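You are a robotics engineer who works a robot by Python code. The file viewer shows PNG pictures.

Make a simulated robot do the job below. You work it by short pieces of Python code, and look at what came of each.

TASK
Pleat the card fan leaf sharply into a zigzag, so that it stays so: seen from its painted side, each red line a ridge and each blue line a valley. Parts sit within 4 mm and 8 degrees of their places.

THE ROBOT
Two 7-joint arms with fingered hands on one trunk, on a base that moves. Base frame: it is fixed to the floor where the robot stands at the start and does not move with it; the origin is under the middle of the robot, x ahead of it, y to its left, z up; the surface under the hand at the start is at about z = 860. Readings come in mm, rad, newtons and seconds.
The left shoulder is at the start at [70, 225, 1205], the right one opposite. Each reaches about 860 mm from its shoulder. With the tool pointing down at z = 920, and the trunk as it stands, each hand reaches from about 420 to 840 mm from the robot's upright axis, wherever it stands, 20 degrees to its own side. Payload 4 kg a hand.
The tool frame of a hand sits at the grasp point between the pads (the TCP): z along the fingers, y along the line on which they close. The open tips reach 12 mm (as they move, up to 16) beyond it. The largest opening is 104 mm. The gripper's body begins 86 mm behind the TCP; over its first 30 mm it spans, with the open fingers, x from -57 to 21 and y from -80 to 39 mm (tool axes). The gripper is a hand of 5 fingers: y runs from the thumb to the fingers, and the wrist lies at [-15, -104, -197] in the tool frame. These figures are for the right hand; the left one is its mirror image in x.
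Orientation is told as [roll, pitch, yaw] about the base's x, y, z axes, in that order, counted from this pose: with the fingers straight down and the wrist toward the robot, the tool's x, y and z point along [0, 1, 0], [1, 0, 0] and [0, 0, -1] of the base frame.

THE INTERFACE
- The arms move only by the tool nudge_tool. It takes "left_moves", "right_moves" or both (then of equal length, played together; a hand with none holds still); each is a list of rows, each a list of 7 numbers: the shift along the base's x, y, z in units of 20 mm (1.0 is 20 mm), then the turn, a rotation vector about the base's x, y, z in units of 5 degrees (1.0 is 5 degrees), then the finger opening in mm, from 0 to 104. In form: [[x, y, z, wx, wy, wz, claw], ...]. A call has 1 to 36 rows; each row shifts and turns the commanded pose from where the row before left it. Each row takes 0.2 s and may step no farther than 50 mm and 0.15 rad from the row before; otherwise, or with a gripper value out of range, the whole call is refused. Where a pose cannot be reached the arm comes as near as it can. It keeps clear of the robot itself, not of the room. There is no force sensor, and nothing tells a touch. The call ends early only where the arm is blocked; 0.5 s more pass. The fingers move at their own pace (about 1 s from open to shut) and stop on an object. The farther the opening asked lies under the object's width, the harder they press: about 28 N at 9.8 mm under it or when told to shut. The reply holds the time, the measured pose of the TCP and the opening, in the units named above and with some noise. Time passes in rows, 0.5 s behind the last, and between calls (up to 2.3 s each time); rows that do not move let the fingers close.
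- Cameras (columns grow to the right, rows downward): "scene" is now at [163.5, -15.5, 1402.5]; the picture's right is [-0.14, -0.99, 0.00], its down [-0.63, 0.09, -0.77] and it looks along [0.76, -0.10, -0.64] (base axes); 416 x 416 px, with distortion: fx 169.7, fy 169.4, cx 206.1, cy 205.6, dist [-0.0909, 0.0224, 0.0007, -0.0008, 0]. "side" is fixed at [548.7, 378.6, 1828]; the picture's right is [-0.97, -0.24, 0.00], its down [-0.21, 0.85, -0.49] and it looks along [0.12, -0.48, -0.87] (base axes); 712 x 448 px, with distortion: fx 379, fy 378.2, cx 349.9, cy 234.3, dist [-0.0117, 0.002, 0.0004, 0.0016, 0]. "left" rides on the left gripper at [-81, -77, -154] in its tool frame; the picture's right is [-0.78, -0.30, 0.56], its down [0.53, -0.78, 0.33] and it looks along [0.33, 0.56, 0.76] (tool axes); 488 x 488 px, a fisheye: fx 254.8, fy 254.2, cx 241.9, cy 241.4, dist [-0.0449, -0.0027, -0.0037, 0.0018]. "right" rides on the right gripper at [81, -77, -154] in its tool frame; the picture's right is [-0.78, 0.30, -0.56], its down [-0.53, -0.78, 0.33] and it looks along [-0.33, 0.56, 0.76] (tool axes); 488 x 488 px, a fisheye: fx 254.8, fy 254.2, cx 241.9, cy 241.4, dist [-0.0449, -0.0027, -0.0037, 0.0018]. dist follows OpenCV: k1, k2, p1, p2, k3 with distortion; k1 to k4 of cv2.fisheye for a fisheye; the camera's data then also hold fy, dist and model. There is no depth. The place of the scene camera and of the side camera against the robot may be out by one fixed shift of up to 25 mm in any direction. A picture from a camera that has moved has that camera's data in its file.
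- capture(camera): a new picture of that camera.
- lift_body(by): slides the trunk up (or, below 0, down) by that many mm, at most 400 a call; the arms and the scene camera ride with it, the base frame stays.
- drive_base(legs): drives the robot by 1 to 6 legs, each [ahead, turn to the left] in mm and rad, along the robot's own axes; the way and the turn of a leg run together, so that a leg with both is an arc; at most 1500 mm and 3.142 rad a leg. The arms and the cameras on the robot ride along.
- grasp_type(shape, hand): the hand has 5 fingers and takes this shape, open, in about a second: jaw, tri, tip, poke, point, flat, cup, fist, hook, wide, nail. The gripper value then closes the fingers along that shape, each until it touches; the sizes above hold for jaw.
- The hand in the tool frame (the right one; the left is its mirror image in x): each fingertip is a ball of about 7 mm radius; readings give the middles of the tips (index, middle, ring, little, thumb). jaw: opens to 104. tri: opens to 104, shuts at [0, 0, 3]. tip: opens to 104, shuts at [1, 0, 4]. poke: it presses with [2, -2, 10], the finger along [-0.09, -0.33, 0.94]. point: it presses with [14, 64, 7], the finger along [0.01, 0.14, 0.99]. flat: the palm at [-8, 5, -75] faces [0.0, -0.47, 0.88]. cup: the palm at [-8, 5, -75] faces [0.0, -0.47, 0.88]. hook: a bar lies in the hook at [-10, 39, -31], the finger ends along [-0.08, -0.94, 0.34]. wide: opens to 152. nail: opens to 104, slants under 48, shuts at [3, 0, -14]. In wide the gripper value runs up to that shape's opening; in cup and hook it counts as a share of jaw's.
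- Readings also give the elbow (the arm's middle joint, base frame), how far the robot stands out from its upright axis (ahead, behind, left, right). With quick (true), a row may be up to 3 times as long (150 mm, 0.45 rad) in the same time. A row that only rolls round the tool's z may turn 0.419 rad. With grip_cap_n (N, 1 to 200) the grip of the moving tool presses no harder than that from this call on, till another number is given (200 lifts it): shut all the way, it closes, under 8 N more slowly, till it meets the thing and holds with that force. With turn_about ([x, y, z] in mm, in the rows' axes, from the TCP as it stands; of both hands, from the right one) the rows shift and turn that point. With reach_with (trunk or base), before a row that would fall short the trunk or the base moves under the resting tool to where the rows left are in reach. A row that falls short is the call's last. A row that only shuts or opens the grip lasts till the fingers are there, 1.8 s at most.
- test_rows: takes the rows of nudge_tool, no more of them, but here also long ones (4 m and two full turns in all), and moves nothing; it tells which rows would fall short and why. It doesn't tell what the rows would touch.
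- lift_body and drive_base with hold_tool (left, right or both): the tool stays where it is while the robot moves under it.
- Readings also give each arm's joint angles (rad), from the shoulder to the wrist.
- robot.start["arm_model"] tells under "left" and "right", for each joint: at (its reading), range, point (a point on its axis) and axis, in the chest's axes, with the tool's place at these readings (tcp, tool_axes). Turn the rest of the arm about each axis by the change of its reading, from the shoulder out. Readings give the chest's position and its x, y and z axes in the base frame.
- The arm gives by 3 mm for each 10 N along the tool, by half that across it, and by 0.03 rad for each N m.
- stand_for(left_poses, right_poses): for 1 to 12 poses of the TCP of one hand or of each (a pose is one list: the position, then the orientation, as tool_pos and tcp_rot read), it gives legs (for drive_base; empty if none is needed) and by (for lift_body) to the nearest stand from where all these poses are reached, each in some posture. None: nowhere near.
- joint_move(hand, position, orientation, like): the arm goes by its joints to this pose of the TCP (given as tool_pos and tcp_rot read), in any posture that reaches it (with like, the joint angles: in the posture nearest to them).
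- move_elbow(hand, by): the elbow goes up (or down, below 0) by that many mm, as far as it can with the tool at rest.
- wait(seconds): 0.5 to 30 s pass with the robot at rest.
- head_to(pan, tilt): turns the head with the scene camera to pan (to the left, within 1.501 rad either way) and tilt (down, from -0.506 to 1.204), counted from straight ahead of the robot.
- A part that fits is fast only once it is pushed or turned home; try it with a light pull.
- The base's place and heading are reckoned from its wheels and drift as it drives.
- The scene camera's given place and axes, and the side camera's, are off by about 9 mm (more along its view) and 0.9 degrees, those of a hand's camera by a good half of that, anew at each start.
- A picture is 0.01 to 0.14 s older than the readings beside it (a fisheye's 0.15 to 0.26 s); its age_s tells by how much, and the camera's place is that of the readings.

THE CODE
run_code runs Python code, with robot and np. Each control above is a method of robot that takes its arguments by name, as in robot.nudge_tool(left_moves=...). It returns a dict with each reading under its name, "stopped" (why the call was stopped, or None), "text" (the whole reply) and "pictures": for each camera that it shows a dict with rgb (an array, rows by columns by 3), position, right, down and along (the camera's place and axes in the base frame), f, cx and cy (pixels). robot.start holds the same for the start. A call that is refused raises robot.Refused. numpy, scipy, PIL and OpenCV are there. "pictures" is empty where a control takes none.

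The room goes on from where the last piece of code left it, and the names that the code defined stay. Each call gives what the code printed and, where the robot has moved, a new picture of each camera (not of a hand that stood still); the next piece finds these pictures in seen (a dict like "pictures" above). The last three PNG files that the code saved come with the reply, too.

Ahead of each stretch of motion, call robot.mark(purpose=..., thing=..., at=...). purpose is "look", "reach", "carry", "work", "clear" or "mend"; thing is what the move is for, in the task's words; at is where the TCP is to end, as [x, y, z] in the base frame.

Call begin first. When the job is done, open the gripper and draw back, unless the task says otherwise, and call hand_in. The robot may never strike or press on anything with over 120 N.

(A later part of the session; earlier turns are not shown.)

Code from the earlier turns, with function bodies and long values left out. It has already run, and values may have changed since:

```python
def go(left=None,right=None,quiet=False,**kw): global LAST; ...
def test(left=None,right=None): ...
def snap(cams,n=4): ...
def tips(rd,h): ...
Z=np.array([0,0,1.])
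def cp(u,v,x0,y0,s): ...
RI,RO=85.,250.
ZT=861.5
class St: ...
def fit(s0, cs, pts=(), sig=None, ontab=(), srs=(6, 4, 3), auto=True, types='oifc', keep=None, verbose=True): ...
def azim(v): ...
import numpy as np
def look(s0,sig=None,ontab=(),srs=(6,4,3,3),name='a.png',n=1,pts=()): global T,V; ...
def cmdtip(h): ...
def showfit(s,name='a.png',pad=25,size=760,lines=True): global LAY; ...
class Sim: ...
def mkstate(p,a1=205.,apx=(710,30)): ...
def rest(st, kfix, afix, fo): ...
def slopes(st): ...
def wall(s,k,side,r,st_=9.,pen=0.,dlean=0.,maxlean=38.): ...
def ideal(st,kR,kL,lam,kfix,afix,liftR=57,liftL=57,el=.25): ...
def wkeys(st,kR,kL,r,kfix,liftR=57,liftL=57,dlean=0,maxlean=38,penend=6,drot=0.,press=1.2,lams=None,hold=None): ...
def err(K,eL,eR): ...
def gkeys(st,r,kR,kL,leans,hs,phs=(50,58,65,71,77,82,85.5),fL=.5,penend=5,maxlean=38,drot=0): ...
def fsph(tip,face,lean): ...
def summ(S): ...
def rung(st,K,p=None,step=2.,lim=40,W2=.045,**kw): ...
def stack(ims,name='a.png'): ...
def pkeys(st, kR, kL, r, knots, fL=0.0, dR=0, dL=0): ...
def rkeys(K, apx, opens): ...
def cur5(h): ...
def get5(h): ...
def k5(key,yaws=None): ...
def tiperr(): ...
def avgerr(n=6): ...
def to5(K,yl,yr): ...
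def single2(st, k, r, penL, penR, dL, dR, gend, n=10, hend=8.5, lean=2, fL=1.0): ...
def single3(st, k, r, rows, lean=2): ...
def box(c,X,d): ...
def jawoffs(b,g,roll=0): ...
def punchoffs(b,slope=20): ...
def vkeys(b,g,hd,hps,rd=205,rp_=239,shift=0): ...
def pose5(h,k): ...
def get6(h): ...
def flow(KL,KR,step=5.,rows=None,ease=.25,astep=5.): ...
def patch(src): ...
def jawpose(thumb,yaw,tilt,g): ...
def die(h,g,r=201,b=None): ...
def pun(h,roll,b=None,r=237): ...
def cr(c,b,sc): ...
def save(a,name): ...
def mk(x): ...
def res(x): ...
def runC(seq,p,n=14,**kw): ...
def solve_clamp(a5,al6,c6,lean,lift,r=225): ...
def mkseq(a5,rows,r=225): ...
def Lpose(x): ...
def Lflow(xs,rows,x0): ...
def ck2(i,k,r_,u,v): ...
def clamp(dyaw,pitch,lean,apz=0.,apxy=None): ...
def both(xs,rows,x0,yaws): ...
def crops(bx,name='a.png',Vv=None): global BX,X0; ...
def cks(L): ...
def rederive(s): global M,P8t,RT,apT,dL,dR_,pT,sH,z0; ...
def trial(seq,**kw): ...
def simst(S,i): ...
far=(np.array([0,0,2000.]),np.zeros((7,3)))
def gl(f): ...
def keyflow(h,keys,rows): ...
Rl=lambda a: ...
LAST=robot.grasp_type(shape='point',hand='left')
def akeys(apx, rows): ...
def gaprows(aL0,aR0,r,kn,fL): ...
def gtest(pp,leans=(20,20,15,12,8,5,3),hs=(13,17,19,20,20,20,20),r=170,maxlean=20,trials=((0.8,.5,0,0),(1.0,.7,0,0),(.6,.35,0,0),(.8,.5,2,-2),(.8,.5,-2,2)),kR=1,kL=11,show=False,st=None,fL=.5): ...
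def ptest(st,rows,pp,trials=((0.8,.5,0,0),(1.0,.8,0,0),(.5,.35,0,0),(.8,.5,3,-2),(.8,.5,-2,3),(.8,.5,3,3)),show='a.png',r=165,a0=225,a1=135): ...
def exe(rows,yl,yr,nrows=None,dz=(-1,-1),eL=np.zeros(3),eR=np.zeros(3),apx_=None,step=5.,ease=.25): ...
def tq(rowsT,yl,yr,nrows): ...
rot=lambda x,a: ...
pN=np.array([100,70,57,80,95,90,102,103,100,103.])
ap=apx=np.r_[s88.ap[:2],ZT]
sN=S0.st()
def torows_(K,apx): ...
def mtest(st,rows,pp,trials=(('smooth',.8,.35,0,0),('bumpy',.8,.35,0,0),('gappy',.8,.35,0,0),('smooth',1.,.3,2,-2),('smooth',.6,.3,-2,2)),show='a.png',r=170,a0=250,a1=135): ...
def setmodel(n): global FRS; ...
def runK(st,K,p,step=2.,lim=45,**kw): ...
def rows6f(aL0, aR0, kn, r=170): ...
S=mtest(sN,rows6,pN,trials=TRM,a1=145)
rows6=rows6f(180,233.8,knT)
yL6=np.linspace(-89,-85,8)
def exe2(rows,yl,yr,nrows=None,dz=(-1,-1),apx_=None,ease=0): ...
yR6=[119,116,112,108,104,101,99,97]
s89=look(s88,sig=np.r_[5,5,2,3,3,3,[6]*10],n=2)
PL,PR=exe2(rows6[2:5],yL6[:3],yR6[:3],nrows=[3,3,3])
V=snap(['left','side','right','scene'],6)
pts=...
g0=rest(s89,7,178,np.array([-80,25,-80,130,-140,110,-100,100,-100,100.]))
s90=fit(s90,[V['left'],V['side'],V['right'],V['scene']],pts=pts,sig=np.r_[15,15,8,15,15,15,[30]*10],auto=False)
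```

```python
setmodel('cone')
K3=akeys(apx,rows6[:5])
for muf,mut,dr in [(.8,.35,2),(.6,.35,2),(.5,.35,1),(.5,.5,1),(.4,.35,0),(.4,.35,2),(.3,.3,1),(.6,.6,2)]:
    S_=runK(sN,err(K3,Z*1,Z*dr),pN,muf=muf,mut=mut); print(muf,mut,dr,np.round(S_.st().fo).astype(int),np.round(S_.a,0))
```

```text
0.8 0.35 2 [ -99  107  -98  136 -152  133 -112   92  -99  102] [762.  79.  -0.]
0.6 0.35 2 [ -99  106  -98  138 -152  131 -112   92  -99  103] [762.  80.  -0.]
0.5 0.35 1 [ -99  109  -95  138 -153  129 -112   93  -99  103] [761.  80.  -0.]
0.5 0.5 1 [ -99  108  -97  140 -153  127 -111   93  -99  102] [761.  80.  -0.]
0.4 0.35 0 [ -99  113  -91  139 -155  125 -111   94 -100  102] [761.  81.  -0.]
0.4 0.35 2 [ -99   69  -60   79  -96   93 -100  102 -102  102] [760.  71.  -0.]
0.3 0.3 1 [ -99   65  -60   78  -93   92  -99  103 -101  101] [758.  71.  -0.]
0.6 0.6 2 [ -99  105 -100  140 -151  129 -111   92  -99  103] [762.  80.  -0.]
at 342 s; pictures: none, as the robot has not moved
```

```python
pN=np.array([100,66,58,87,95,90,102,100,100,103.])
g0=rest(s90,7,177.6,np.array([-100,66,-64,86,-96,90,-100,100,-100,102.])); g0=St(np.r_[g0.ap[:2],ZT+.3],g0.R,g0.fo,g0.kref)
S0=Sim(g0,(far,far),p=pN.copy(),mut=.3)
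for i in range(20): S0.step((far,far),1)
sN=S0.st(); ap=apx=np.r_[sN.ap[:2],ZT]; aN=[azim(e)%360 for e in sN.M()[1]]; print(np.round(sN.fo),np.round(aN,1))
TRL=(('cone',.3,.35,0,0),('thin',.2,.35,0,0),('cone',.3,.5,0,0),('thin',.3,.3,1.5,1.5),('fat',.3,.3,-1,-1),('cone',.8,.35,0,0),('cone',.5,.35,0,1.5))
knU=[(2,135,11.5,10.5,12,12),(4,112,12,10.5,14,12),(5,90,13,11,16,12),(6,70,15,12,18,8),(7,52,17,13,19,2),(8,38,18.5,14,19,-6),(9,27,20,14,18,-14),(11,16,20,14,17,-23)]
rows6=rows6f(aN[7]+.3,aN[1],knU)
S=mtest(sN,rows6,pN,trials=TRL,a1=145)
```

```text
[ -99.   64.  -62.   84.  -96.   91.  -98.  101. -101.  102.] [238.3 232.4 223.  212.1 202.3 194.5 186.1 177.7 170.3 162.5 154.8 147.4]
cone set 100 104 104 104 104 104 102 98 100 103 up 13 Fmax 8 ap [ -7. -11.  -0.]
thin set 100 104 104 104 104 104 102 96 100 103 up 14 Fmax 7 ap [-9. -4. -0.]
cone set 100 104 104 104 104 104 102 97 100 103 up 20 Fmax 8 ap [ -7. -12.  -0.]
thin set 100 104 104 104 104 104 102 96 100 103 up 8 Fmax 7 ap [-5. -7. -0.]
fat set 98 104 104 104 104 104 102 97 100 103 up 19 Fmax 8 ap [-7. -8. -0.]
cone set 98 104 104 104 104 104 102 98 100 103 up 21 Fmax 10 ap [ -7. -35.   0.]
cone set 100 104 104 104 104 104 102 97 100 103 up 9 Fmax 9 ap [-5. -9. -0.]
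at 342 s; pictures: a.png
```

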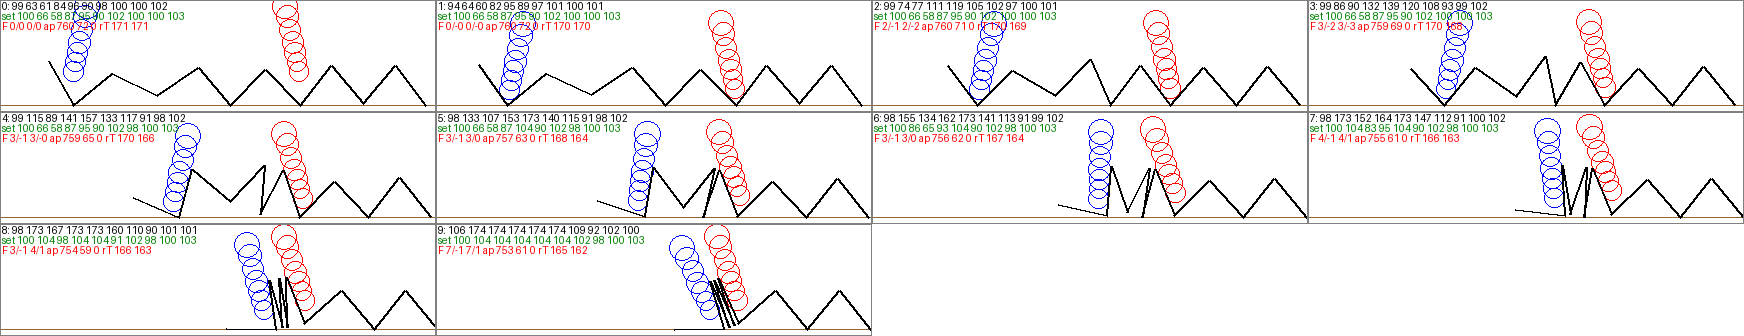

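```python
back=[(167,179.3,16,17,165,216,20,13),(169,178.8,14,15,167,223.5,20,13),(170,178.3,13,13,169,230,17,12),(170,178.2,12.5,12,170,232,13,12)]
PL,PR=exe2(back,[-89,-90,-91,-91],[114,117,119,120],nrows=[3,3,3,2],dz=(-.5,-1.5))
robot.mark(purpose='mend',thing='card fan leaf',at=[float(x) for x in PR[-1][0]])
go(PL,PR); tiperr()
s91=look(sN,sig=np.r_[6,6,2,3,3,4,[8]*10],n=3,srs=(8,6,4,3))
```

```text
left pos [605.1 134.8 898.5] rpy [ 10.1  20.3 -90.7] grip 95.8 err [-0.7 -0.3  1.3] [0.3 0.1 0.3] q [ 1.58  0.54 -1.49  1.37  1.66 -1.34 -0.85]
right pos [ 696.5 -106.9  899.7] rpy [-14.5  19.4 120.1] grip 96.3 err [-0.  -2.6  4.5] [-0.3 -0.1  0.1] q [ 1.44  0.15 -0.97  0.66  1.36 -1.62 -1.76]
tip err {'left': [0.6, 2.1, 2.6], 'right': [0.5, -1.4, 2.3]} dist 155.5
apex [762.5  64.2 863.4] edge_d 292.5 folds [ -92.3   67.8  -64.2   93.7 -100.2   92.4  -96.6   93.4  -97.2   98.4]
 azim [-122.8 -130.8 -139.5 -150.4 -159.8 -166.5 -175.2  176.9  168.7  160.5  152.8  144.9]
 z_out [35.5 -3.5 32.5 10.5 42.9 -0.4 35.7 -3.9 34.3 -3.9 36.  -3.5]
 z_in [13.3  0.  12.3  4.8 15.8  1.1 13.4 -0.1 12.9 -0.1 13.5  0.1]
 d_out [132.  105.7  84.3  60.9  51.8  43.8  45.1  46.9  57.9  69.9  89.1 108.7]
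 sd folds [1.1 1.2 1.1 1.6 1.7 1.9 2.1 1.3 2.7 1.2] rms 0.81 [28, 49, 32]
r 173 az 175.4 h 13.6 ['P7 n=13.8 s0=27.1 s1=8.9', 'P8 n=7.3 s0=14.7 s1=21.4']
r 166 az 230.1 h 14.3 ['P1 n=8.7 s0=21.1 s1=13.6', 'P2 n=13.2 s0=9.3 s1=25.3']
at 344 s; pictures: scene, right, left, side, a.png
```

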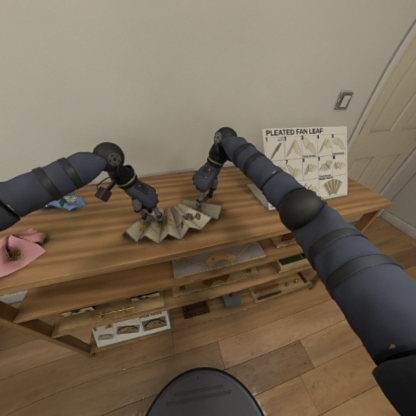

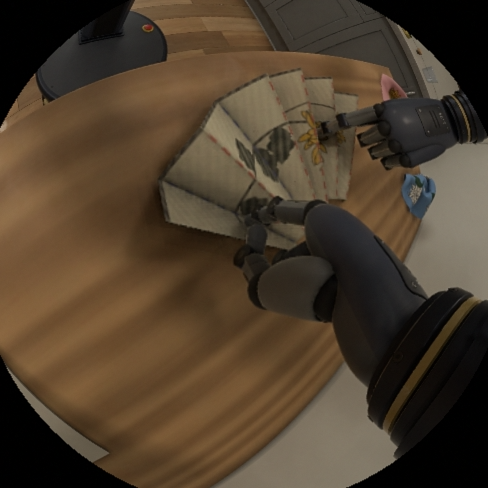

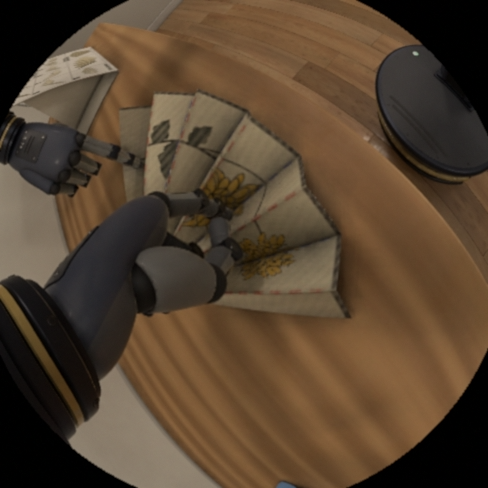

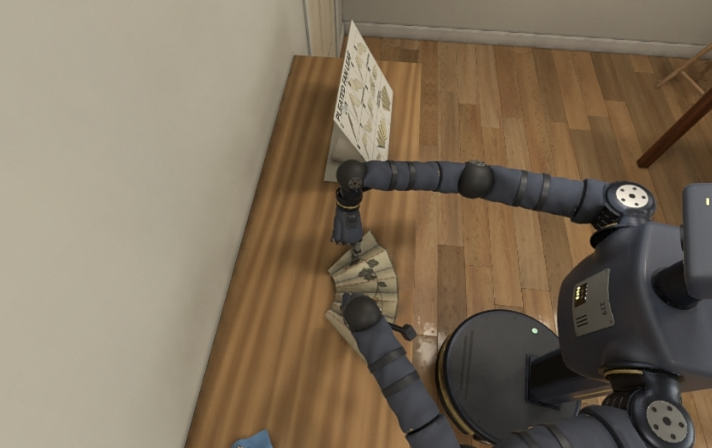

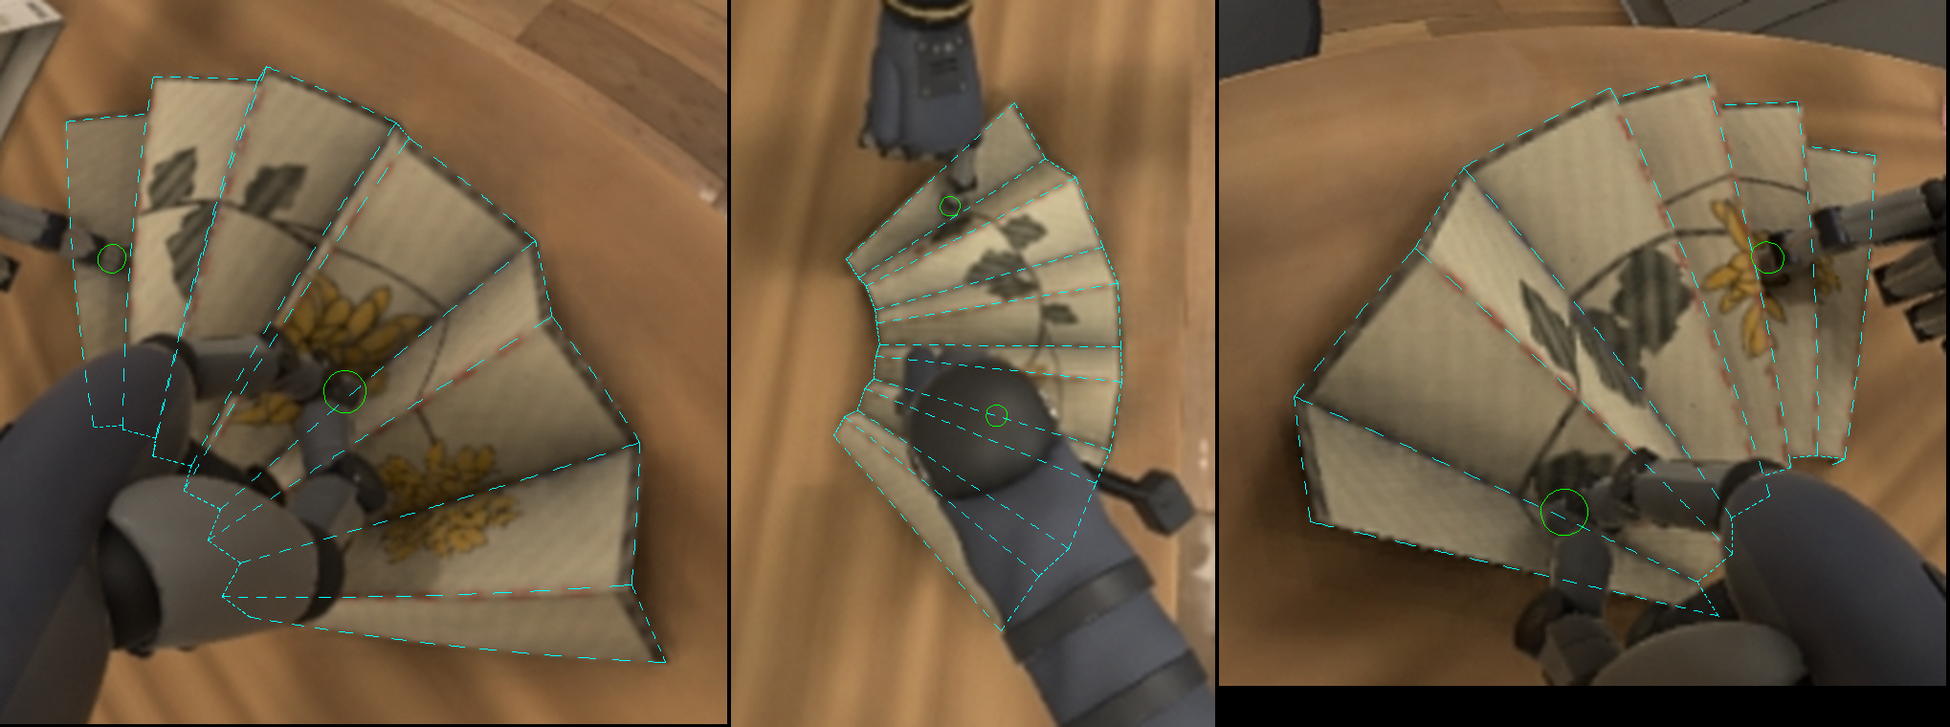

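```python
ap=apx=np.r_[s91.ap[:2],ZT]
eL=np.array([.6,1.3,1.5]); eR=np.array([.3,-1.2,1.0])
knU=[(2,135,11.5,10.3,12,12),(4,112,12,10.3,14,12),(5,90,13,11,16,12),(6,70,15,12,18,8),(7,52,17,13,19,2),(8,38,18.5,14,19,-6),(9,27,20,14,18,-14),(11,16,20,14,17,-23)]
rows6=rows6f(177.2,228.6,knU)
PL,PR=exe2(rows6[1:4],[-91,-91,-90],[120,118,114],nrows=[2,3,3],dz=(-.5,-1.5))
robot.mark(purpose='work',thing='card fan leaf',at=[float(x) for x in PR[-1][0]])
go(PL,PR); tiperr()
g0=rest(s91,7,177,np.array([-99,86,-90,132,-139,120,-108,93,-99,102.]))
s92=look(g0,sig=np.r_[8,8,3,4,4,4,[12]*10],n=3,srs=(10,8,6,4,3))
save(cr(snap(['scene'],4)['scene'],(112,190,217,250),10),'b.png')
```

```text
left pos [605.2 123.9 898.8] rpy [ 10.2  21.9 -89.8] grip 95.8 err [-1.6 -1.7  0.5] [-0.1  0.1  0.3] q [ 1.59  0.51 -1.5   1.36  1.64 -1.35 -0.81]
right pos [661.1 -85.5 892.9] rpy [-12.5  20.  114.4] grip 96.3 err [-0.2 -3.6  1.7] [-0.3 -0.1  0.3] q [ 1.36  0.21 -0.97  0.94  1.33 -1.64 -1.46]
tip err {'left': [-0.4, 0.4, 2.3], 'right': [-0.0, -4.5, -1.1]} dist 112.7
apex [760.5  53.6 862.3] edge_d 289.1 folds [ -89.7  100.6  -61.7  120.1 -148.6  114.5  -97.6   90.2 -101.1   98.5]
 azim [-135.2 -146.7 -150.3 -160.9 -171.2 -171.4 -177.6  175.7  166.6  158.9  151.3  143.3]
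 z_out [13.2 -1.8 48.  23.  50.2 -1.8 42.9 -0.4 33.9 -6.  34.6 -4.3]
 z_in [ 5.  -0.  16.9  8.4 17.6 -0.1 15.1  0.4 12.1 -1.5 12.3 -0.9]
 d_out [ 90.1  63.8  61.7  45.1  44.1  39.2  43.7  44.5  57.7  70.   89.5 110.3]
 sd folds [1.5 1.  1.3 2.2 1.5 2.6 2.4 1.3 2.9 1.3] rms 0.68 [27, 37, 23]
r 170 az 175.3 h 12.3 ['P7 n=7.9 s0=25.9 s1=9.5', 'P8 n=8.4 s0=9.1 s1=26.3']
r 165 az 214.6 h 6.7 ['P1 n=6.2 s0=28.4 s1=5.9', 'P2 n=5.9 s0=6.1 s1=28.2']
at 346 s; pictures: scene, right, left, side, a.png, b.png
```

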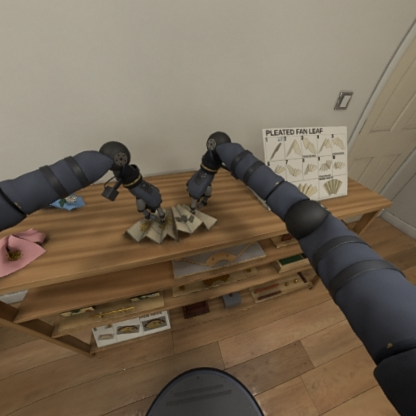

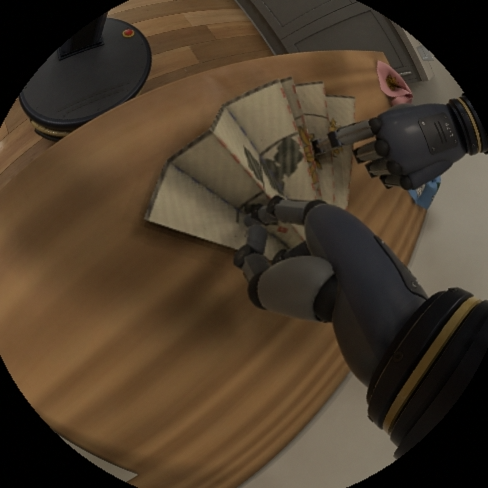

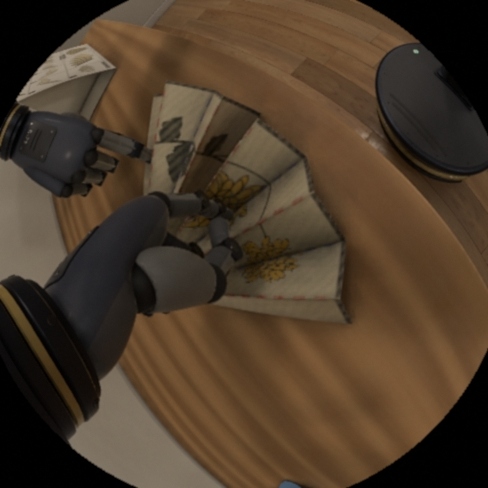

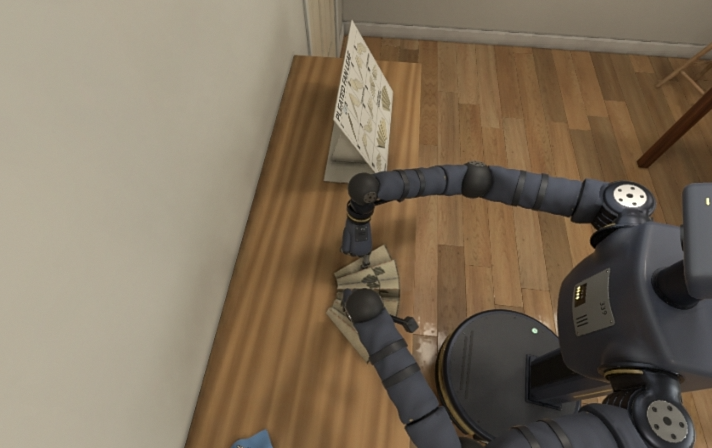

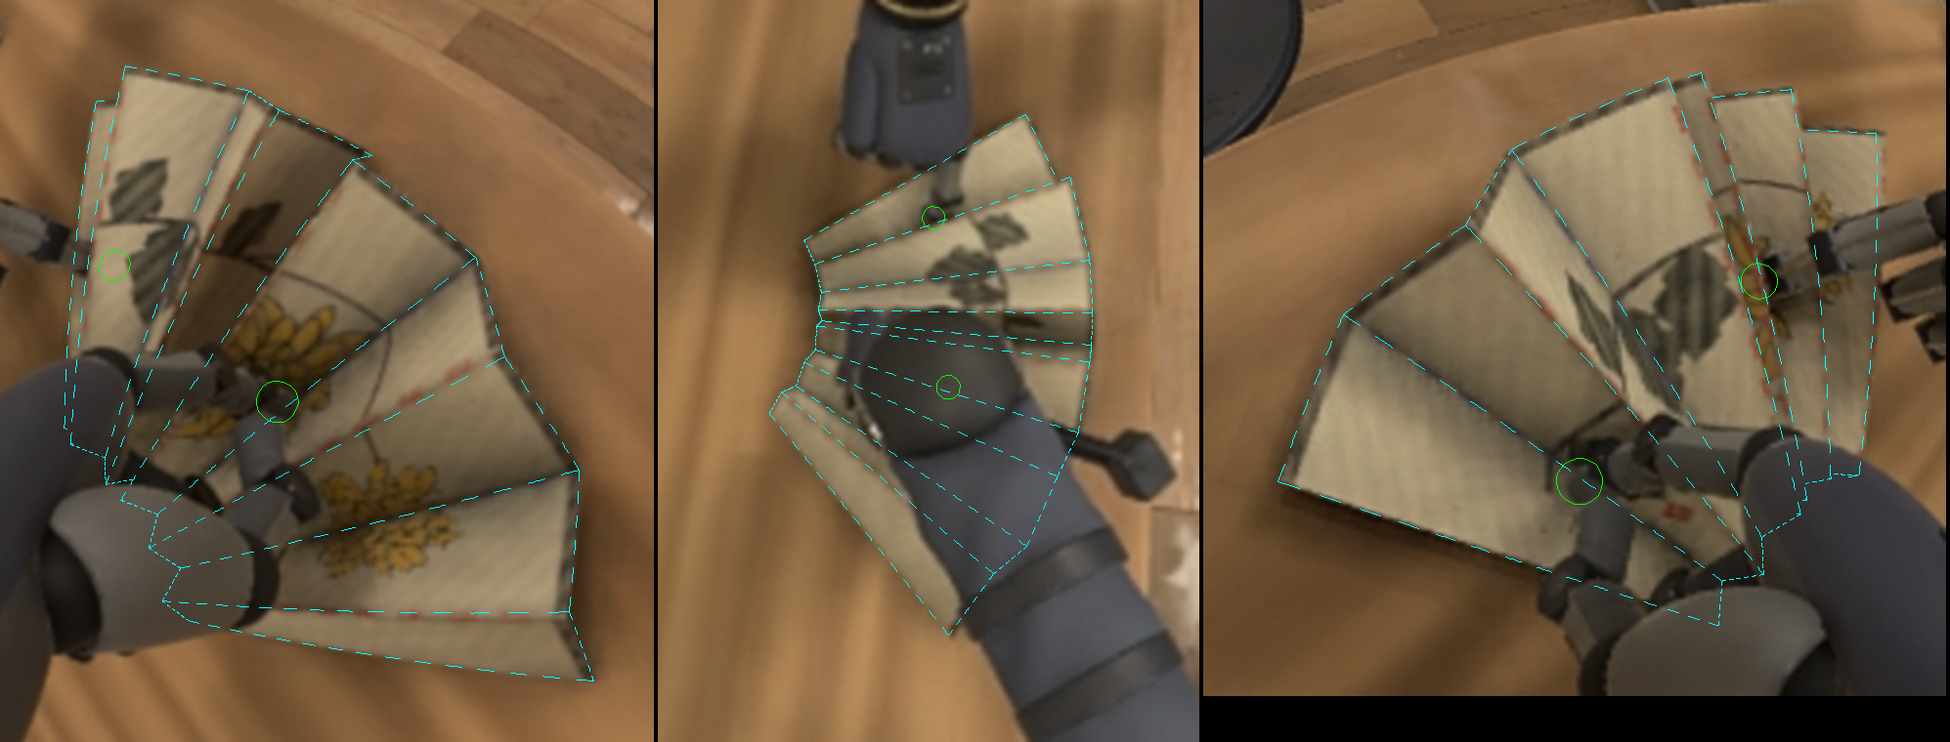

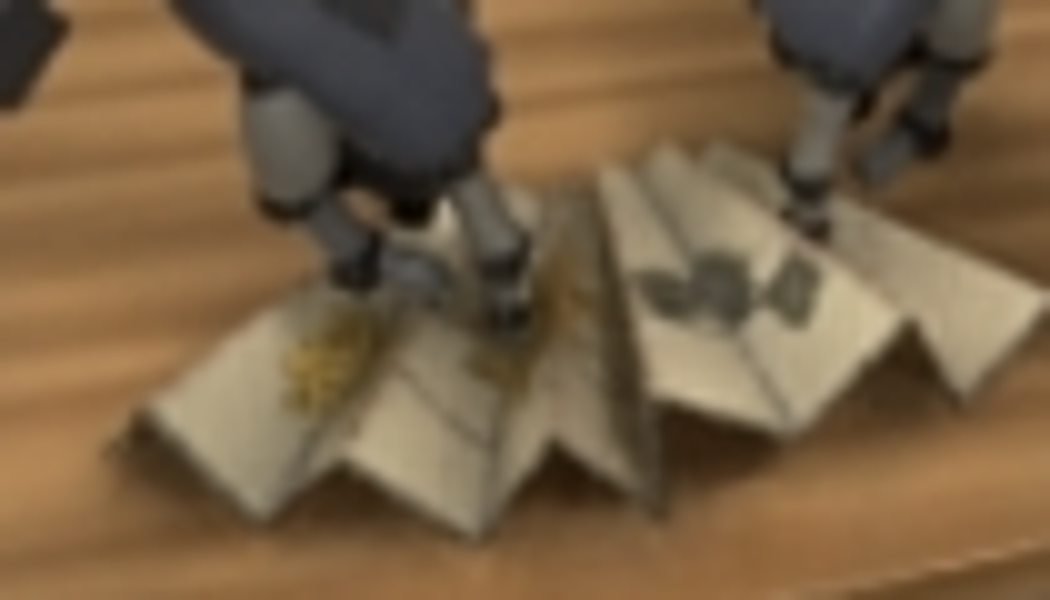

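```python
ap=apx=np.r_[s92.ap[:2],ZT]
sM=St(np.r_[s92.ap[:2],ZT+.5],s92.R,s92.fo,s92.kref)
pM=np.array([96,66,54,88,95,90,100,98,100,103.])
def rows6g(aL0,kn,r=168):
    out=[]
    for dl,g,hl,hr,tl,tr in kn: aL=aL0+np.degrees(dl/r); out.append((r,aL,hl,tl,r,aL+np.degrees(g/r),hr,tr))
    return out
for nm,knV in [('A',[(0,114,12.5,9,14,12),(1,90,14,13,16,14),(2,70,16,15,18,11),(3,52,18,16,19,4),(4,38,19,15,19,-5),(5,27,20,14,18,-14),(7,16,20,14,17,-23)]),
               ('B',[(0,114,12.5,9,14,12),(1,92,14,15,16,19),(2,72,16,17,18,16),(3,54,18,17,19,8),(4,39,19,16,19,-3),(5,27,20,14,18,-14),(7,16,20,14,17,-23)])]:
    rows6=rows6g(175.4,knV); print(nm)
    S=mtest(sM,rows6,pM,trials=TRL,a0=235,a1=140,r=168,show='a.png' if nm=='A' else 'b.png')
```

```text
A
cone set 96 104 104 104 104 104 100 93 100 103 up 25 Fmax 8 ap [-10.  -3.  -0.]
thin set 96 104 104 104 104 104 100 94 100 103 up 29 Fmax 7 ap [-22.   7.  -0.]
cone set 96 104 104 104 104 104 100 93 100 103 up 25 Fmax 8 ap [-9. -1. -0.]
thin set 96 104 104 104 104 104 100 95 100 103 up 30 Fmax 7 ap [-14.  -2.  -0.]
fat set 96 104 104 104 104 104 100 91 100 103 up 25 Fmax 8 ap [-8. -1. -0.]
cone set 96 104 104 104 104 104 96 89 100 103 up 26 Fmax 10 ap [ -7. -27.   0.]
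cone set 96 104 104 104 104 104 100 91 100 103 up 26 Fmax 9 ap [ -6. -15.  -0.]
B
cone set 96 104 104 104 104 104 100 93 100 103 up 25 Fmax 7 ap [-11.  -2.  -0.]
thin set 96 66 54 104 104 90 100 94 100 103 up 29 Fmax 16 ap [-29. -11.  -1.]
cone set 96 104 104 104 104 104 100 93 100 103 up 25 Fmax 8 ap [-9. -1. -0.]
thin set 96 66 104 104 104 104 100 95 100 103 up 30 Fmax 16 ap [-16.  -2.  -1.]
fat set 96 104 104 104 104 104 100 91 100 103 up 25 Fmax 8 ap [-9. -1. -0.]
cone set 96 104 104 104 104 104 96 90 100 103 up 26 Fmax 10 ap [ -6. -15.  -0.]
cone set 96 104 104 104 104 104 100 92 100 103 up 26 Fmax 9 ap [ -7. -13.  -0.]
at 346 s; pictures: a.png, b.png
```

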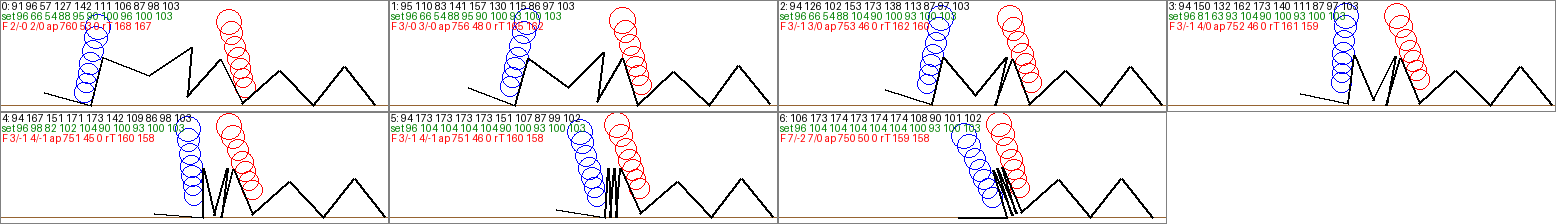

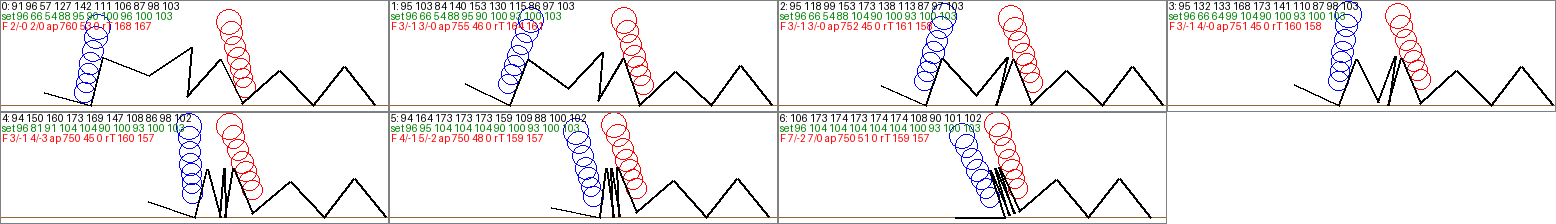

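```python
knV=[(0,114,12.5,9,14,12),(1,90,15.5,13,16,14),(2,70,17.5,15,18,11),(3,52,19,16,19,4),(4,38,20,15,19,-5),(5,27,20.5,14,18,-14),(7,16,20.5,14,17,-23)]
rows6=rows6g(175.4,knV)
eL=np.array([0.,.8,1.5]); eR=np.array([0,-2.5,0.])
PL,PR=exe2(rows6[1:3],[-92,-92],[110,106],nrows=[3,3],dz=(-.5,-1.5))
robot.mark(purpose='work',thing='card fan leaf',at=[float(x) for x in PR[-1][0]])
go(PL,PR); tiperr()
S=mtest(sM,rows6,pM,trials=TRL[:1],a0=235,a1=140,r=168,show='c.png')
s93=look(simst(S,2),sig=np.r_[8,8,3,4,4,4,[12]*10],n=3,srs=(10,8,6,4,3))
save(cr(snap(['scene'],4)['scene'],(112,190,217,250),10),'b.png')
```

```text
left pos [609.2 120.2 906.8] rpy [ 10.4  26.  -92.2] grip 95.8 err [-0.5 -0.1 -1. ] [ 0.   0.2 -0.1] q [ 1.62  0.46 -1.52  1.33  1.62 -1.4  -0.83]
right pos [632.3 -55.  898.7] rpy [-10.5  19.1 105.9] grip 96.3 err [ 0.3 -2.2  3. ] [-0.2  0.2 -0.1] q [ 1.32  0.21 -0.97  1.1   1.3  -1.64 -1.17]
tip err {'left': [0.4, 2.2, 0.8], 'right': [0.6, -2.8, 0.4]} dist 71.2
cone set 96 104 104 104 104 104 100 93 100 103 up 25 Fmax 7 ap [-11.   1.  -0.]
apex [754.6  44.  862. ] edge_d 282.0 folds [ -84.7  133.9 -100.9  146.3 -175.   140.9 -107.    86.4 -102.2   97.7]
 azim [-151.9 -163.8 -166.2 -173.   178.3 -179.   177.3  173.   163.5  155.7  148.3  140. ]
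 z_out [11.6  6.2 57.  14.  50.  -0.7 48.8  0.2 31.9 -7.9 33.5 -4.1]
 z_in [ 4.3  2.4 19.7  5.1 17.4  0.1 17.   0.4 11.2 -2.3 11.7 -1. ]
 d_out [ 48.1  34.8  39.8  32.3  40.1  33.6  40.6  40.   55.6  69.9  90.1 113.5]
 sd folds [1.7 1.3 2.3 3.2 2.3 3.2 4.  1.5 4.  1.4] rms 0.63 [21, 25, 15]
r 164 az 172.1 h 16.3 ['P7 n=8.2 s0=20.1 s1=14.0', 'P8 n=11.0 s0=11.9 s1=22.2']
r 159 az 197.6 h 13.9 ['P1 n=9.3 s0=28.3 s1=4.9', 'P2 n=5.7 s0=8.8 s1=24.5']
at 348 s; pictures: scene, right, left, side, c.png, a.png, b.png
```

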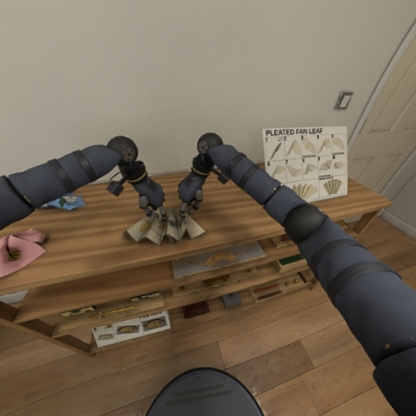

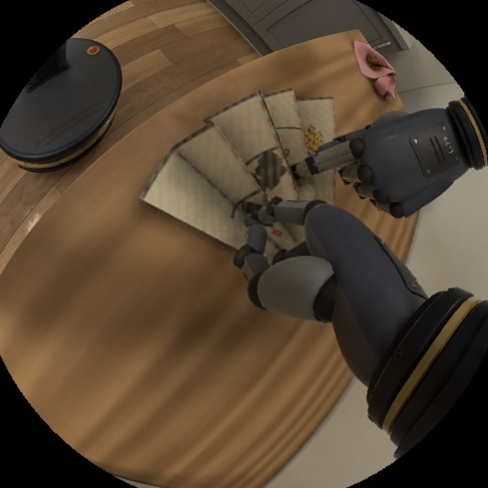

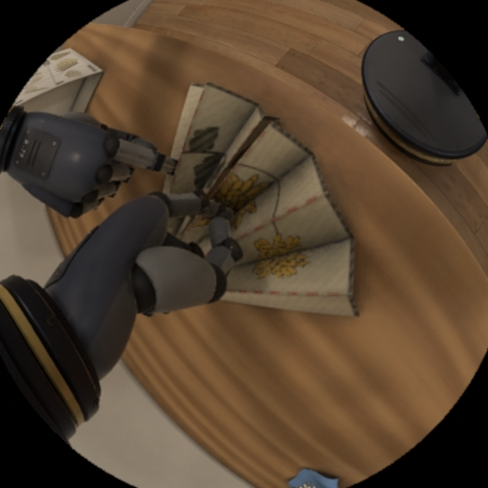

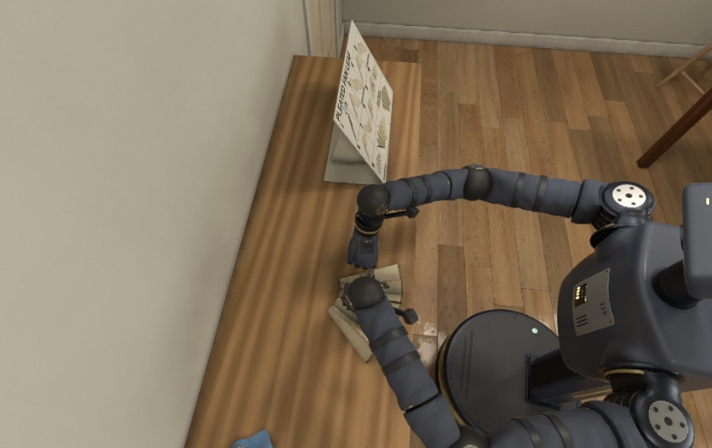

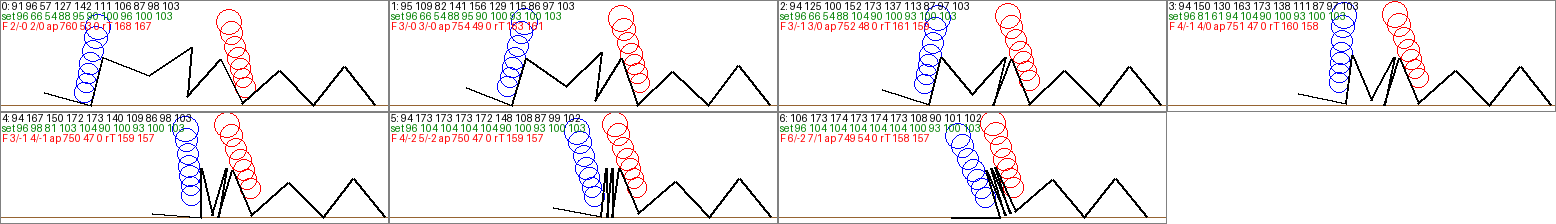

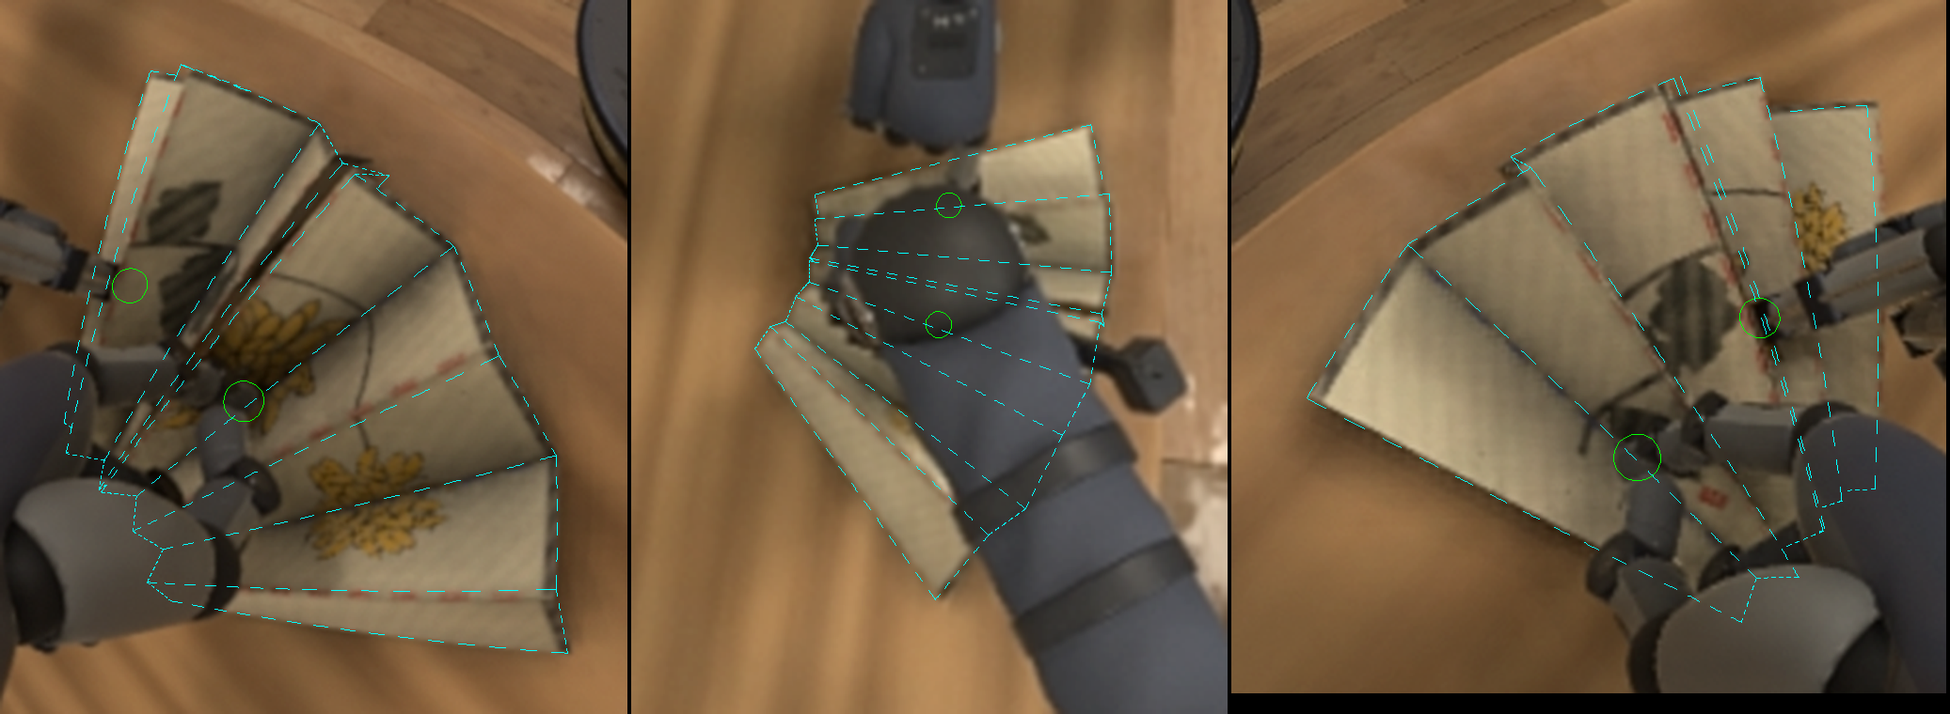

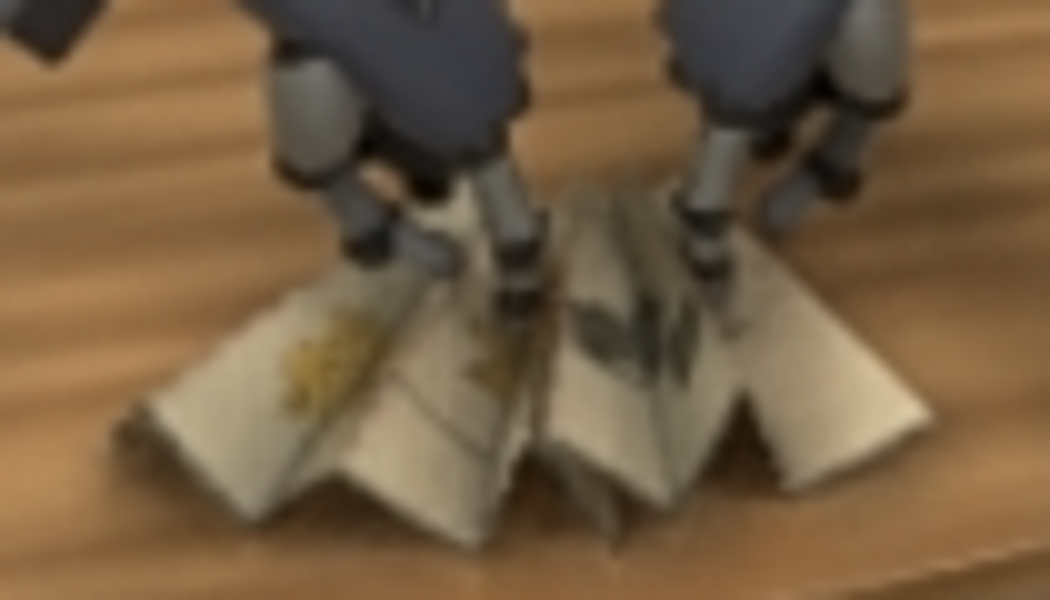

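```python
ap=apx=np.r_[s93.ap[:2],ZT]
dd=cmdtip('left')+eL-ap; print(np.linalg.norm(dd[:2]),azim(dd))
rL_=np.linalg.norm(dd[:2])
knV=[(1,52,19,16,19,4),(2,38,20,15,19,-5),(3,27,20.5,14,18,-14),(5,15,20.5,14,17,-23)]
rows6=rows6g(azim(dd)%360,knV,r=rL_)
PL,PR=exe2(rows6,[-93,-94,-94,-94],[101,96,92,89],nrows=[3,3,2,3],dz=(-.5,-1.5))
test(PL,PR)
robot.mark(purpose='work',thing='card fan leaf',at=[float(x) for x in PR[-1][0]])
go(PL,PR); tiperr()
V=snap(['left','side','right','scene'],4); T=[tips(LAST,'left')[0],tips(LAST,'right')[0]]
crops([('left',(150,70,375,330),3.),('side',(320,240,408,372),5.2),('right',(135,75,350,300),3.4)])
save(cr(V['scene'],(112,180,217,250),12),'b.png')
```

```text
163.02910323355317 172.56025443745065
left pos [610.5 115.4 910.7] rpy [ 10.3  25.2 -93.9] grip 95.8 err [-0.5  0.2  0.9] [0.2 0.2 0.2] q [ 1.61  0.45 -1.51  1.32  1.63 -1.4  -0.87]
right pos [604.4 -17.9 861.9] rpy [ -9.8 -15.3  89. ] grip 96.3 err [ 0.2 -4.9  4.2] [ 0.3 -0.   0. ] q [ 0.94  0.34 -0.7   1.37  1.44 -1.26 -0.96]
tip err {'left': [2.1, 4.4, 2.3], 'right': [2.1, -10.1, -0.1]} dist 27.6
X0 [np.int64(0), np.int64(679), np.int64(1140)]
at 351 s; pictures: scene, right, left, side, a.png, b.png
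```

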